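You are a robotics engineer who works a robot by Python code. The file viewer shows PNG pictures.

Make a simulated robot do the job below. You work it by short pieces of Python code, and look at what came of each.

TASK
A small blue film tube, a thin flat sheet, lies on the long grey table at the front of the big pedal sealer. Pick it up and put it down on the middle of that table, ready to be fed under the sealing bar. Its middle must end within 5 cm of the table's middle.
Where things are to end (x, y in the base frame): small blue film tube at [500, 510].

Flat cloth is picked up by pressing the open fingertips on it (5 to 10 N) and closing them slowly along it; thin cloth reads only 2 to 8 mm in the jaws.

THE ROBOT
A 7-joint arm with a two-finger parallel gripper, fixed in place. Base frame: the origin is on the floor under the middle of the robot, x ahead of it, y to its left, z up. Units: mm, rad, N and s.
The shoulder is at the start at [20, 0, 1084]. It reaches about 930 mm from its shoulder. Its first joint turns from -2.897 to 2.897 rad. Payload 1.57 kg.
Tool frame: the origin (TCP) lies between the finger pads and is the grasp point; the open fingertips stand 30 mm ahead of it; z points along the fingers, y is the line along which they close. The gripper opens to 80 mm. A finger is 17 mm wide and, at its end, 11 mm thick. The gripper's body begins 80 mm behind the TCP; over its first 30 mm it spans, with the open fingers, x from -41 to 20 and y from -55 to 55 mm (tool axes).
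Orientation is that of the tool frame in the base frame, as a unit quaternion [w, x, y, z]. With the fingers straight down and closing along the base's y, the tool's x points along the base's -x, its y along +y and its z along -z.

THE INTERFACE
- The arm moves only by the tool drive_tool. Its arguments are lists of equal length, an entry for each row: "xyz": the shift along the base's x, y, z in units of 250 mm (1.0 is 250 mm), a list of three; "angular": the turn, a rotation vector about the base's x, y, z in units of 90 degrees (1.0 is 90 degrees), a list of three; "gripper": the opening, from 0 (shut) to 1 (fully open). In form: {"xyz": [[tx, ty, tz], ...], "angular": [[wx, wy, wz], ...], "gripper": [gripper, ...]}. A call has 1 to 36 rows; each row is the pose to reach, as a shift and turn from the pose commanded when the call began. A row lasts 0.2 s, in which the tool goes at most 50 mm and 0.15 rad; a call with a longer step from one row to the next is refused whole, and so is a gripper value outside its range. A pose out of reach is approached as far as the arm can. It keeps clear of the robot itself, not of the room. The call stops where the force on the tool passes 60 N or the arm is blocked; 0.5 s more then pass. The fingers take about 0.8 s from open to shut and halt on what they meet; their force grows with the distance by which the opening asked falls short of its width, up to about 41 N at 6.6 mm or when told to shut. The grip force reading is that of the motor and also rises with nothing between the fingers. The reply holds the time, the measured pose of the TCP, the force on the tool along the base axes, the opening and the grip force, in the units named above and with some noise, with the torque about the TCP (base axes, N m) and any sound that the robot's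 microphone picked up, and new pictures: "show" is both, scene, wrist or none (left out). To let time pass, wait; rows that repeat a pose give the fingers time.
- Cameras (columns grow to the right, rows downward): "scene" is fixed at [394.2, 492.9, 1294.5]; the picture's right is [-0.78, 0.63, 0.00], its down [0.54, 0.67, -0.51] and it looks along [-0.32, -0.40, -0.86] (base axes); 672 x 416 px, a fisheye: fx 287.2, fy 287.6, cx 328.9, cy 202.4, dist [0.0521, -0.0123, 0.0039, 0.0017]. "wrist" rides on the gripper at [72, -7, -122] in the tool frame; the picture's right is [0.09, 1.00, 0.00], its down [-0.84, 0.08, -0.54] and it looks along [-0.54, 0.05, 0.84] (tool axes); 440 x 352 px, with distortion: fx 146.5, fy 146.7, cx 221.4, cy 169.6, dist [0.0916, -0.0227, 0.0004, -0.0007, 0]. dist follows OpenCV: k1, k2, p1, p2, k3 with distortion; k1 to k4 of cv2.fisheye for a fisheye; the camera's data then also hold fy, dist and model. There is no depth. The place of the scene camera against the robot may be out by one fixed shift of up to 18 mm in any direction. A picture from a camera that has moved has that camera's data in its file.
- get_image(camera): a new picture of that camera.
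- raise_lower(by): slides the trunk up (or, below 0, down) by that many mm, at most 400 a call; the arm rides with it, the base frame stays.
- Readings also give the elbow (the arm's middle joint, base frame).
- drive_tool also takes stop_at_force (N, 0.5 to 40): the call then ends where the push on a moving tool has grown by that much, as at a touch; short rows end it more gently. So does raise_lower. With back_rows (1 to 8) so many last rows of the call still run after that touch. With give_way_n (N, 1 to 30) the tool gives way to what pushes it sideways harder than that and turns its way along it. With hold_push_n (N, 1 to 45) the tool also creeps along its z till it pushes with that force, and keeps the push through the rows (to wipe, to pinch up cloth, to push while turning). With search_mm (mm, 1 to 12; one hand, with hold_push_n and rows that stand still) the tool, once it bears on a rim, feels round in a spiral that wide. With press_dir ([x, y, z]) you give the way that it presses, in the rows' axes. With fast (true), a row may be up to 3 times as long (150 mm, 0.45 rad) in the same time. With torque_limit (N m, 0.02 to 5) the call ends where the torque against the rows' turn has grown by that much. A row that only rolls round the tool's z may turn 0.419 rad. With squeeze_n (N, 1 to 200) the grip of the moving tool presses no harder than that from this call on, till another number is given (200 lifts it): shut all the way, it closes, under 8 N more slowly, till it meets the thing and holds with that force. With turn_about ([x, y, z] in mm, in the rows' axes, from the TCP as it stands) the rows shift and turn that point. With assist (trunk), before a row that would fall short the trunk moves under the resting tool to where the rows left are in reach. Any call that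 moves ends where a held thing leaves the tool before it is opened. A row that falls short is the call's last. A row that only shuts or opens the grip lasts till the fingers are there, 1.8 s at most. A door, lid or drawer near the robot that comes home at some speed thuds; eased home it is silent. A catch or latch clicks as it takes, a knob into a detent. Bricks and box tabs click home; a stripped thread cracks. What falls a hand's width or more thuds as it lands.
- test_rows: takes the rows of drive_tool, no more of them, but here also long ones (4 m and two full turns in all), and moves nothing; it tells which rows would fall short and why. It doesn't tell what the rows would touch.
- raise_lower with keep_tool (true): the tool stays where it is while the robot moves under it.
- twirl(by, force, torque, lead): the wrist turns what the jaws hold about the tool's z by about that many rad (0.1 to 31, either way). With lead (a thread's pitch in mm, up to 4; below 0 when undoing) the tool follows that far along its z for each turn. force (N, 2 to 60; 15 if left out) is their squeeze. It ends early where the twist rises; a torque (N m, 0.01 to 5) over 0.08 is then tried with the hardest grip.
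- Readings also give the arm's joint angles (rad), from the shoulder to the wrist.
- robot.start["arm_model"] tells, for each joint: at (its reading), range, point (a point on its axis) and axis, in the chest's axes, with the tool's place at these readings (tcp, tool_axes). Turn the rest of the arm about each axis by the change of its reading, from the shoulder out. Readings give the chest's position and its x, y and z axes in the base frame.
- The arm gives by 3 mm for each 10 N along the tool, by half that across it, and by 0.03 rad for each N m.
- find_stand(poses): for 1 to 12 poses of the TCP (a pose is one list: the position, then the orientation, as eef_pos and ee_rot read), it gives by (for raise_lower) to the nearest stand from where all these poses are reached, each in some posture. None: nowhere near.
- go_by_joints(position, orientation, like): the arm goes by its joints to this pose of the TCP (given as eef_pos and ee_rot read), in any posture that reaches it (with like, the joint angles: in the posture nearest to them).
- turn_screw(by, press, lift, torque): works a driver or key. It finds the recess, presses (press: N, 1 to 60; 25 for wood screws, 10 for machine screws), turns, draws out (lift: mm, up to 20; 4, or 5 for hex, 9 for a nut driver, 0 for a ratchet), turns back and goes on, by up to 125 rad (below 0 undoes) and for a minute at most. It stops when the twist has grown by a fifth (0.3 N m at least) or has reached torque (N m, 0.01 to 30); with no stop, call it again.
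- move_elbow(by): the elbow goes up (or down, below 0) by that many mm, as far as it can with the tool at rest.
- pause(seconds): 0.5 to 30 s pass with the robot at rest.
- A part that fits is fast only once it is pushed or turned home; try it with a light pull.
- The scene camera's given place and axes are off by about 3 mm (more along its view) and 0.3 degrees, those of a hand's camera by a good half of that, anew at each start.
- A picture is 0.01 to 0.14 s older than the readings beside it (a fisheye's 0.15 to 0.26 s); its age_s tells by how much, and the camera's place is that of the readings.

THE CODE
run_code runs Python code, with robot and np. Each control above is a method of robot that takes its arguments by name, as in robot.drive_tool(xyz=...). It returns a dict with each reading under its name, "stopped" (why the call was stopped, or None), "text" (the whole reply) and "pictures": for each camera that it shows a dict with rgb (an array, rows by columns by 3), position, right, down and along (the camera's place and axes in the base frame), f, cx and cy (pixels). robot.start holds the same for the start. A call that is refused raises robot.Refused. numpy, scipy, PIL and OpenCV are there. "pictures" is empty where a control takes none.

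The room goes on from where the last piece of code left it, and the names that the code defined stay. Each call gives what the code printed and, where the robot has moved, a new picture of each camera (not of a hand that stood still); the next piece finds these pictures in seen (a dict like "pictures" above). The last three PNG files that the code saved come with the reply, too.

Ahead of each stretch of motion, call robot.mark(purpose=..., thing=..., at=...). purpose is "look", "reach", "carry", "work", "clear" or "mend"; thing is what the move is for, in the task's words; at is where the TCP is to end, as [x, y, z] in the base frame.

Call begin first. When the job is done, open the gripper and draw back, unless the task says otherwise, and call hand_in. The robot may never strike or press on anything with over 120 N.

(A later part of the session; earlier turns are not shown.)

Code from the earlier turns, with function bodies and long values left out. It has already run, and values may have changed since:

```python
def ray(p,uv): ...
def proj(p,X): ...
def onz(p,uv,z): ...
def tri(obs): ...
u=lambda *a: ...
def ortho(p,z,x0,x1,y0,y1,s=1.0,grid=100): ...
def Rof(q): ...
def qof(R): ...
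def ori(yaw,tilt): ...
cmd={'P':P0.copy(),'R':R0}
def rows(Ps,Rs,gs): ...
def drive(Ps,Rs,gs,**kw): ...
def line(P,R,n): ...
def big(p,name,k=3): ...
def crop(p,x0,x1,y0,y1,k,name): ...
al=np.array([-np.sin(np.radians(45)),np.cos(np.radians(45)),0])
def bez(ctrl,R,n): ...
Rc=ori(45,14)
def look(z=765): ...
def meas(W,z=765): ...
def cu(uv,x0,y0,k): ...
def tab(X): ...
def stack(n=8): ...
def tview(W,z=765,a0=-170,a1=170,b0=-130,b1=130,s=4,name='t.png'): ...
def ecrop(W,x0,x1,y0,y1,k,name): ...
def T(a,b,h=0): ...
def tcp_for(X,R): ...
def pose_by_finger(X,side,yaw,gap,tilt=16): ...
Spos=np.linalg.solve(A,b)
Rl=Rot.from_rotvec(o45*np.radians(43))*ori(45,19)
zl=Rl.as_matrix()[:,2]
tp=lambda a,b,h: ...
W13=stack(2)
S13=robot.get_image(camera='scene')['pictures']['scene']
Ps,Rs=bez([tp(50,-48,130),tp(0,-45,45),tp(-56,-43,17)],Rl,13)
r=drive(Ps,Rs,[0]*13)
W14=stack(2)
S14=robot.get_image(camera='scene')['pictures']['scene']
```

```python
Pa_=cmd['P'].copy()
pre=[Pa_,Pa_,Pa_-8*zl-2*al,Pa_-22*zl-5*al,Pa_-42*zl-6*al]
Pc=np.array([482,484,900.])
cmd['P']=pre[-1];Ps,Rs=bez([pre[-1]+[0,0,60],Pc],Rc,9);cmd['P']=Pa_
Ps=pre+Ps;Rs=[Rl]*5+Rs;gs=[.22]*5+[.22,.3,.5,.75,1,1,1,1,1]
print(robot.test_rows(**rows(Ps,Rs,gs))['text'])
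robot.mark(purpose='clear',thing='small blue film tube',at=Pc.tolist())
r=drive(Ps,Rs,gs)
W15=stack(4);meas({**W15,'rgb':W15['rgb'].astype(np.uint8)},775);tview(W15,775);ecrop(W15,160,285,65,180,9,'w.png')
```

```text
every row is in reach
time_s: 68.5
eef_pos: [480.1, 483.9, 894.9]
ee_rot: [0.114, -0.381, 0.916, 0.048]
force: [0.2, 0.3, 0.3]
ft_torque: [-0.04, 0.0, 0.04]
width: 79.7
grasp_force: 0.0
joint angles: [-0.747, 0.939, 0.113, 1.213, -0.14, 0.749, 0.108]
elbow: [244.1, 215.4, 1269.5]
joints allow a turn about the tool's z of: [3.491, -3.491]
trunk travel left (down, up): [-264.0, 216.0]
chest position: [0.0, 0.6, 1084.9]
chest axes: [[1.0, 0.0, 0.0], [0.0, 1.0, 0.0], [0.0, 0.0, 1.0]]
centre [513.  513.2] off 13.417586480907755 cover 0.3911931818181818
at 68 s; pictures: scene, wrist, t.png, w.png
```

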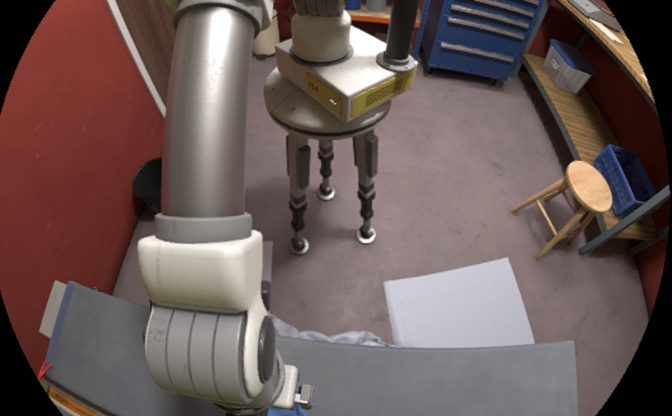

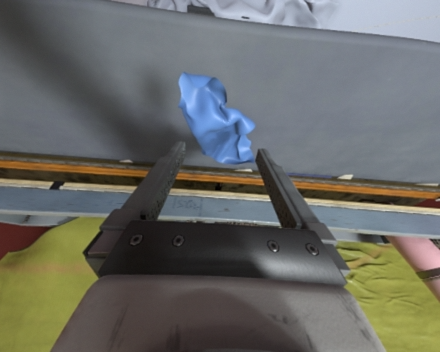

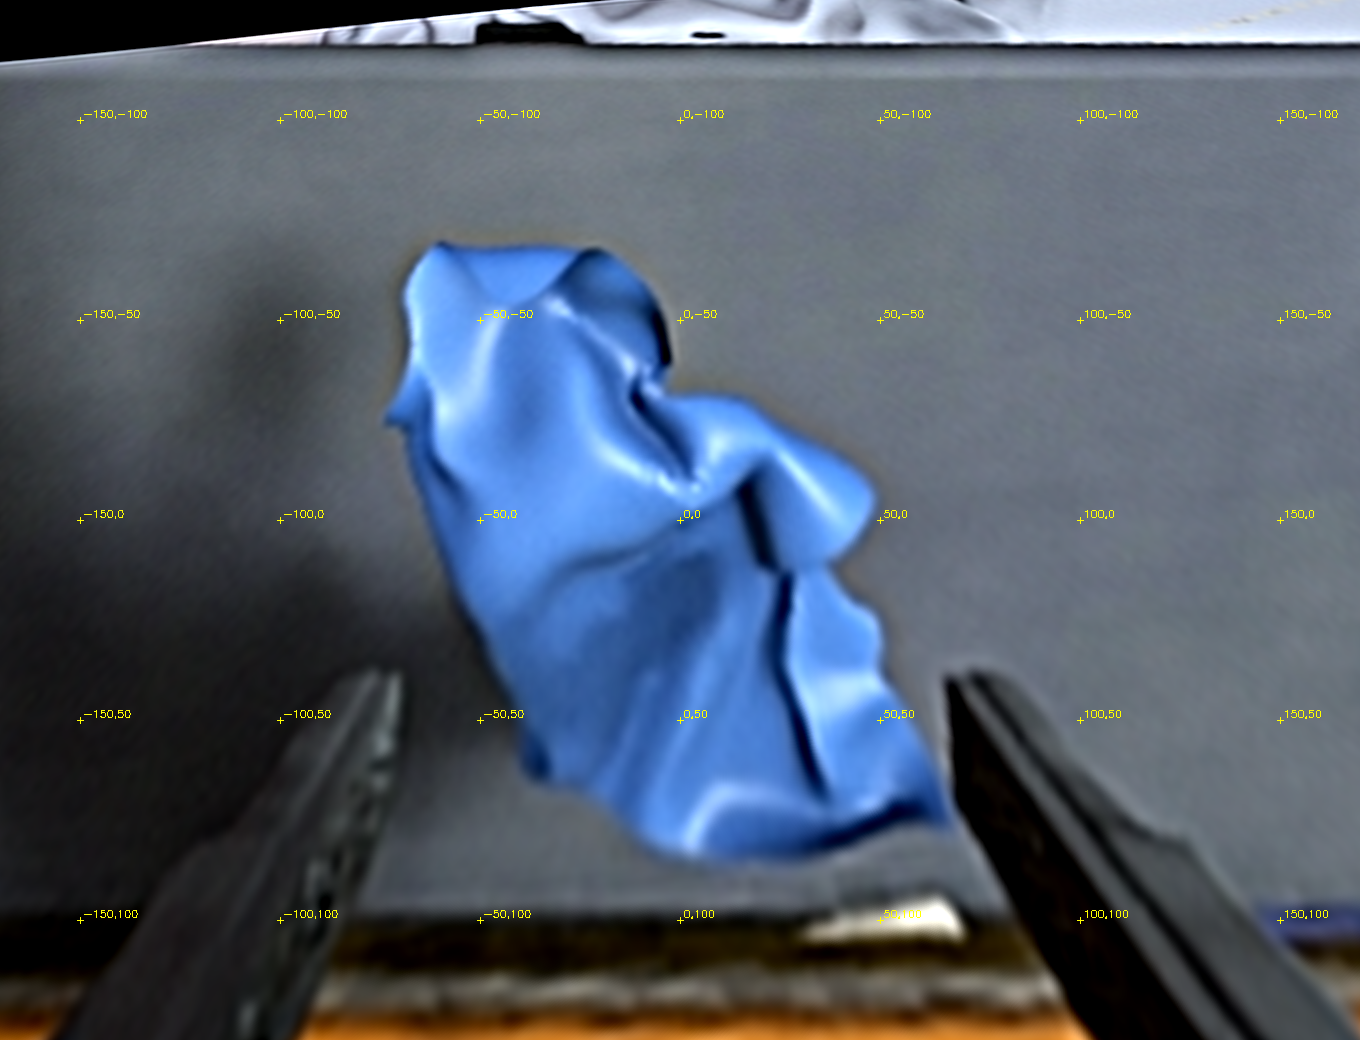

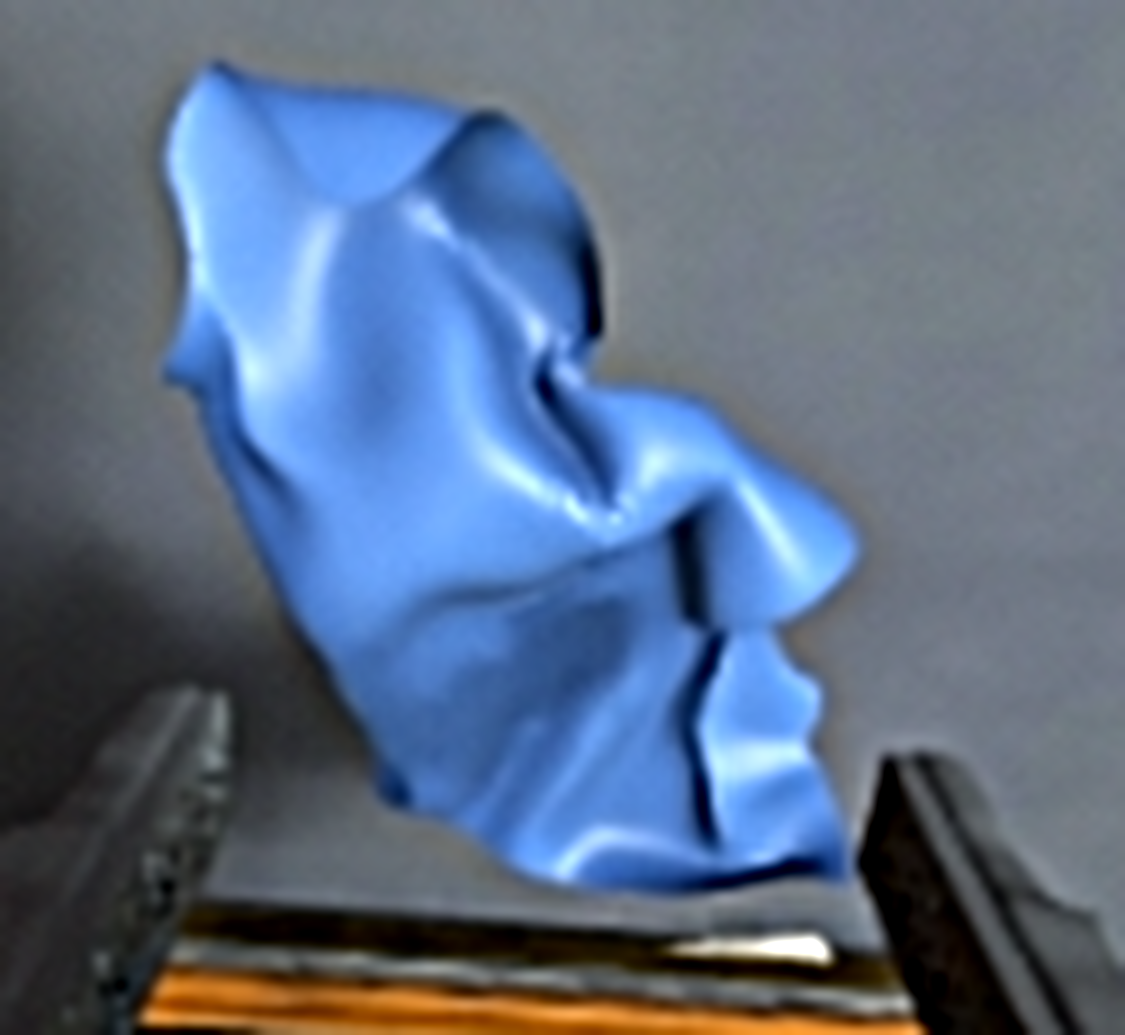

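```python
Pz=np.array([440,430,965.])
Ps,Rs=line(Pz,Rc,6)
robot.mark(purpose='clear',thing='small blue film tube',at=Pz.tolist())
r=drive(Ps,Rs,[1]*6)
W16=stack(3);meas({**W16,'rgb':W16['rgb'].astype(np.uint8)},775)
```

```text
time_s: 70.2
eef_pos: [439.7, 429.6, 958.2]
ee_rot: [0.113, -0.381, 0.916, 0.047]
force: [-0.3, -0.5, 0.6]
ft_torque: [-0.02, -0.01, -0.01]
width: 79.7
grasp_force: 0.1
joint angles: [-0.712, 0.668, 0.127, 1.524, -0.127, 0.71, 0.101]
elbow: [206.7, 166.2, 1346.9]
joints allow a turn about the tool's z of: [3.665, -3.665]
trunk travel left (down, up): [-264.0, 216.0]
chest position: [0.0, 0.6, 1084.9]
chest axes: [[1.0, 0.0, 0.0], [0.0, 1.0, 0.0], [0.0, 0.0, 1.0]]
centre [512.7 513.9] off 13.276401338482898 cover 0.4024715909090909
at 70 s; pictures: scene, wrist
```

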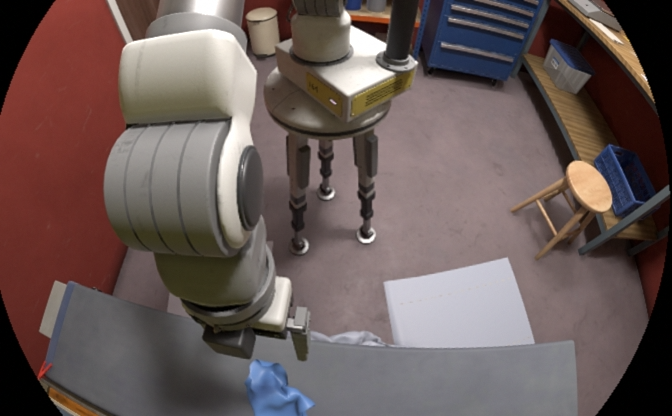

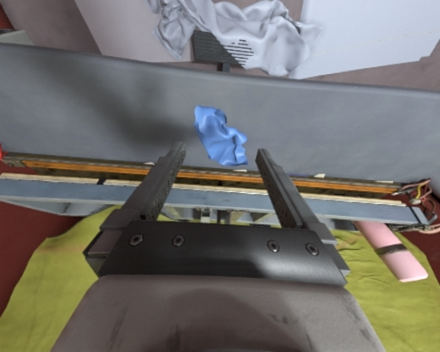

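Request:
hand_in()

```text
Handed in.
```

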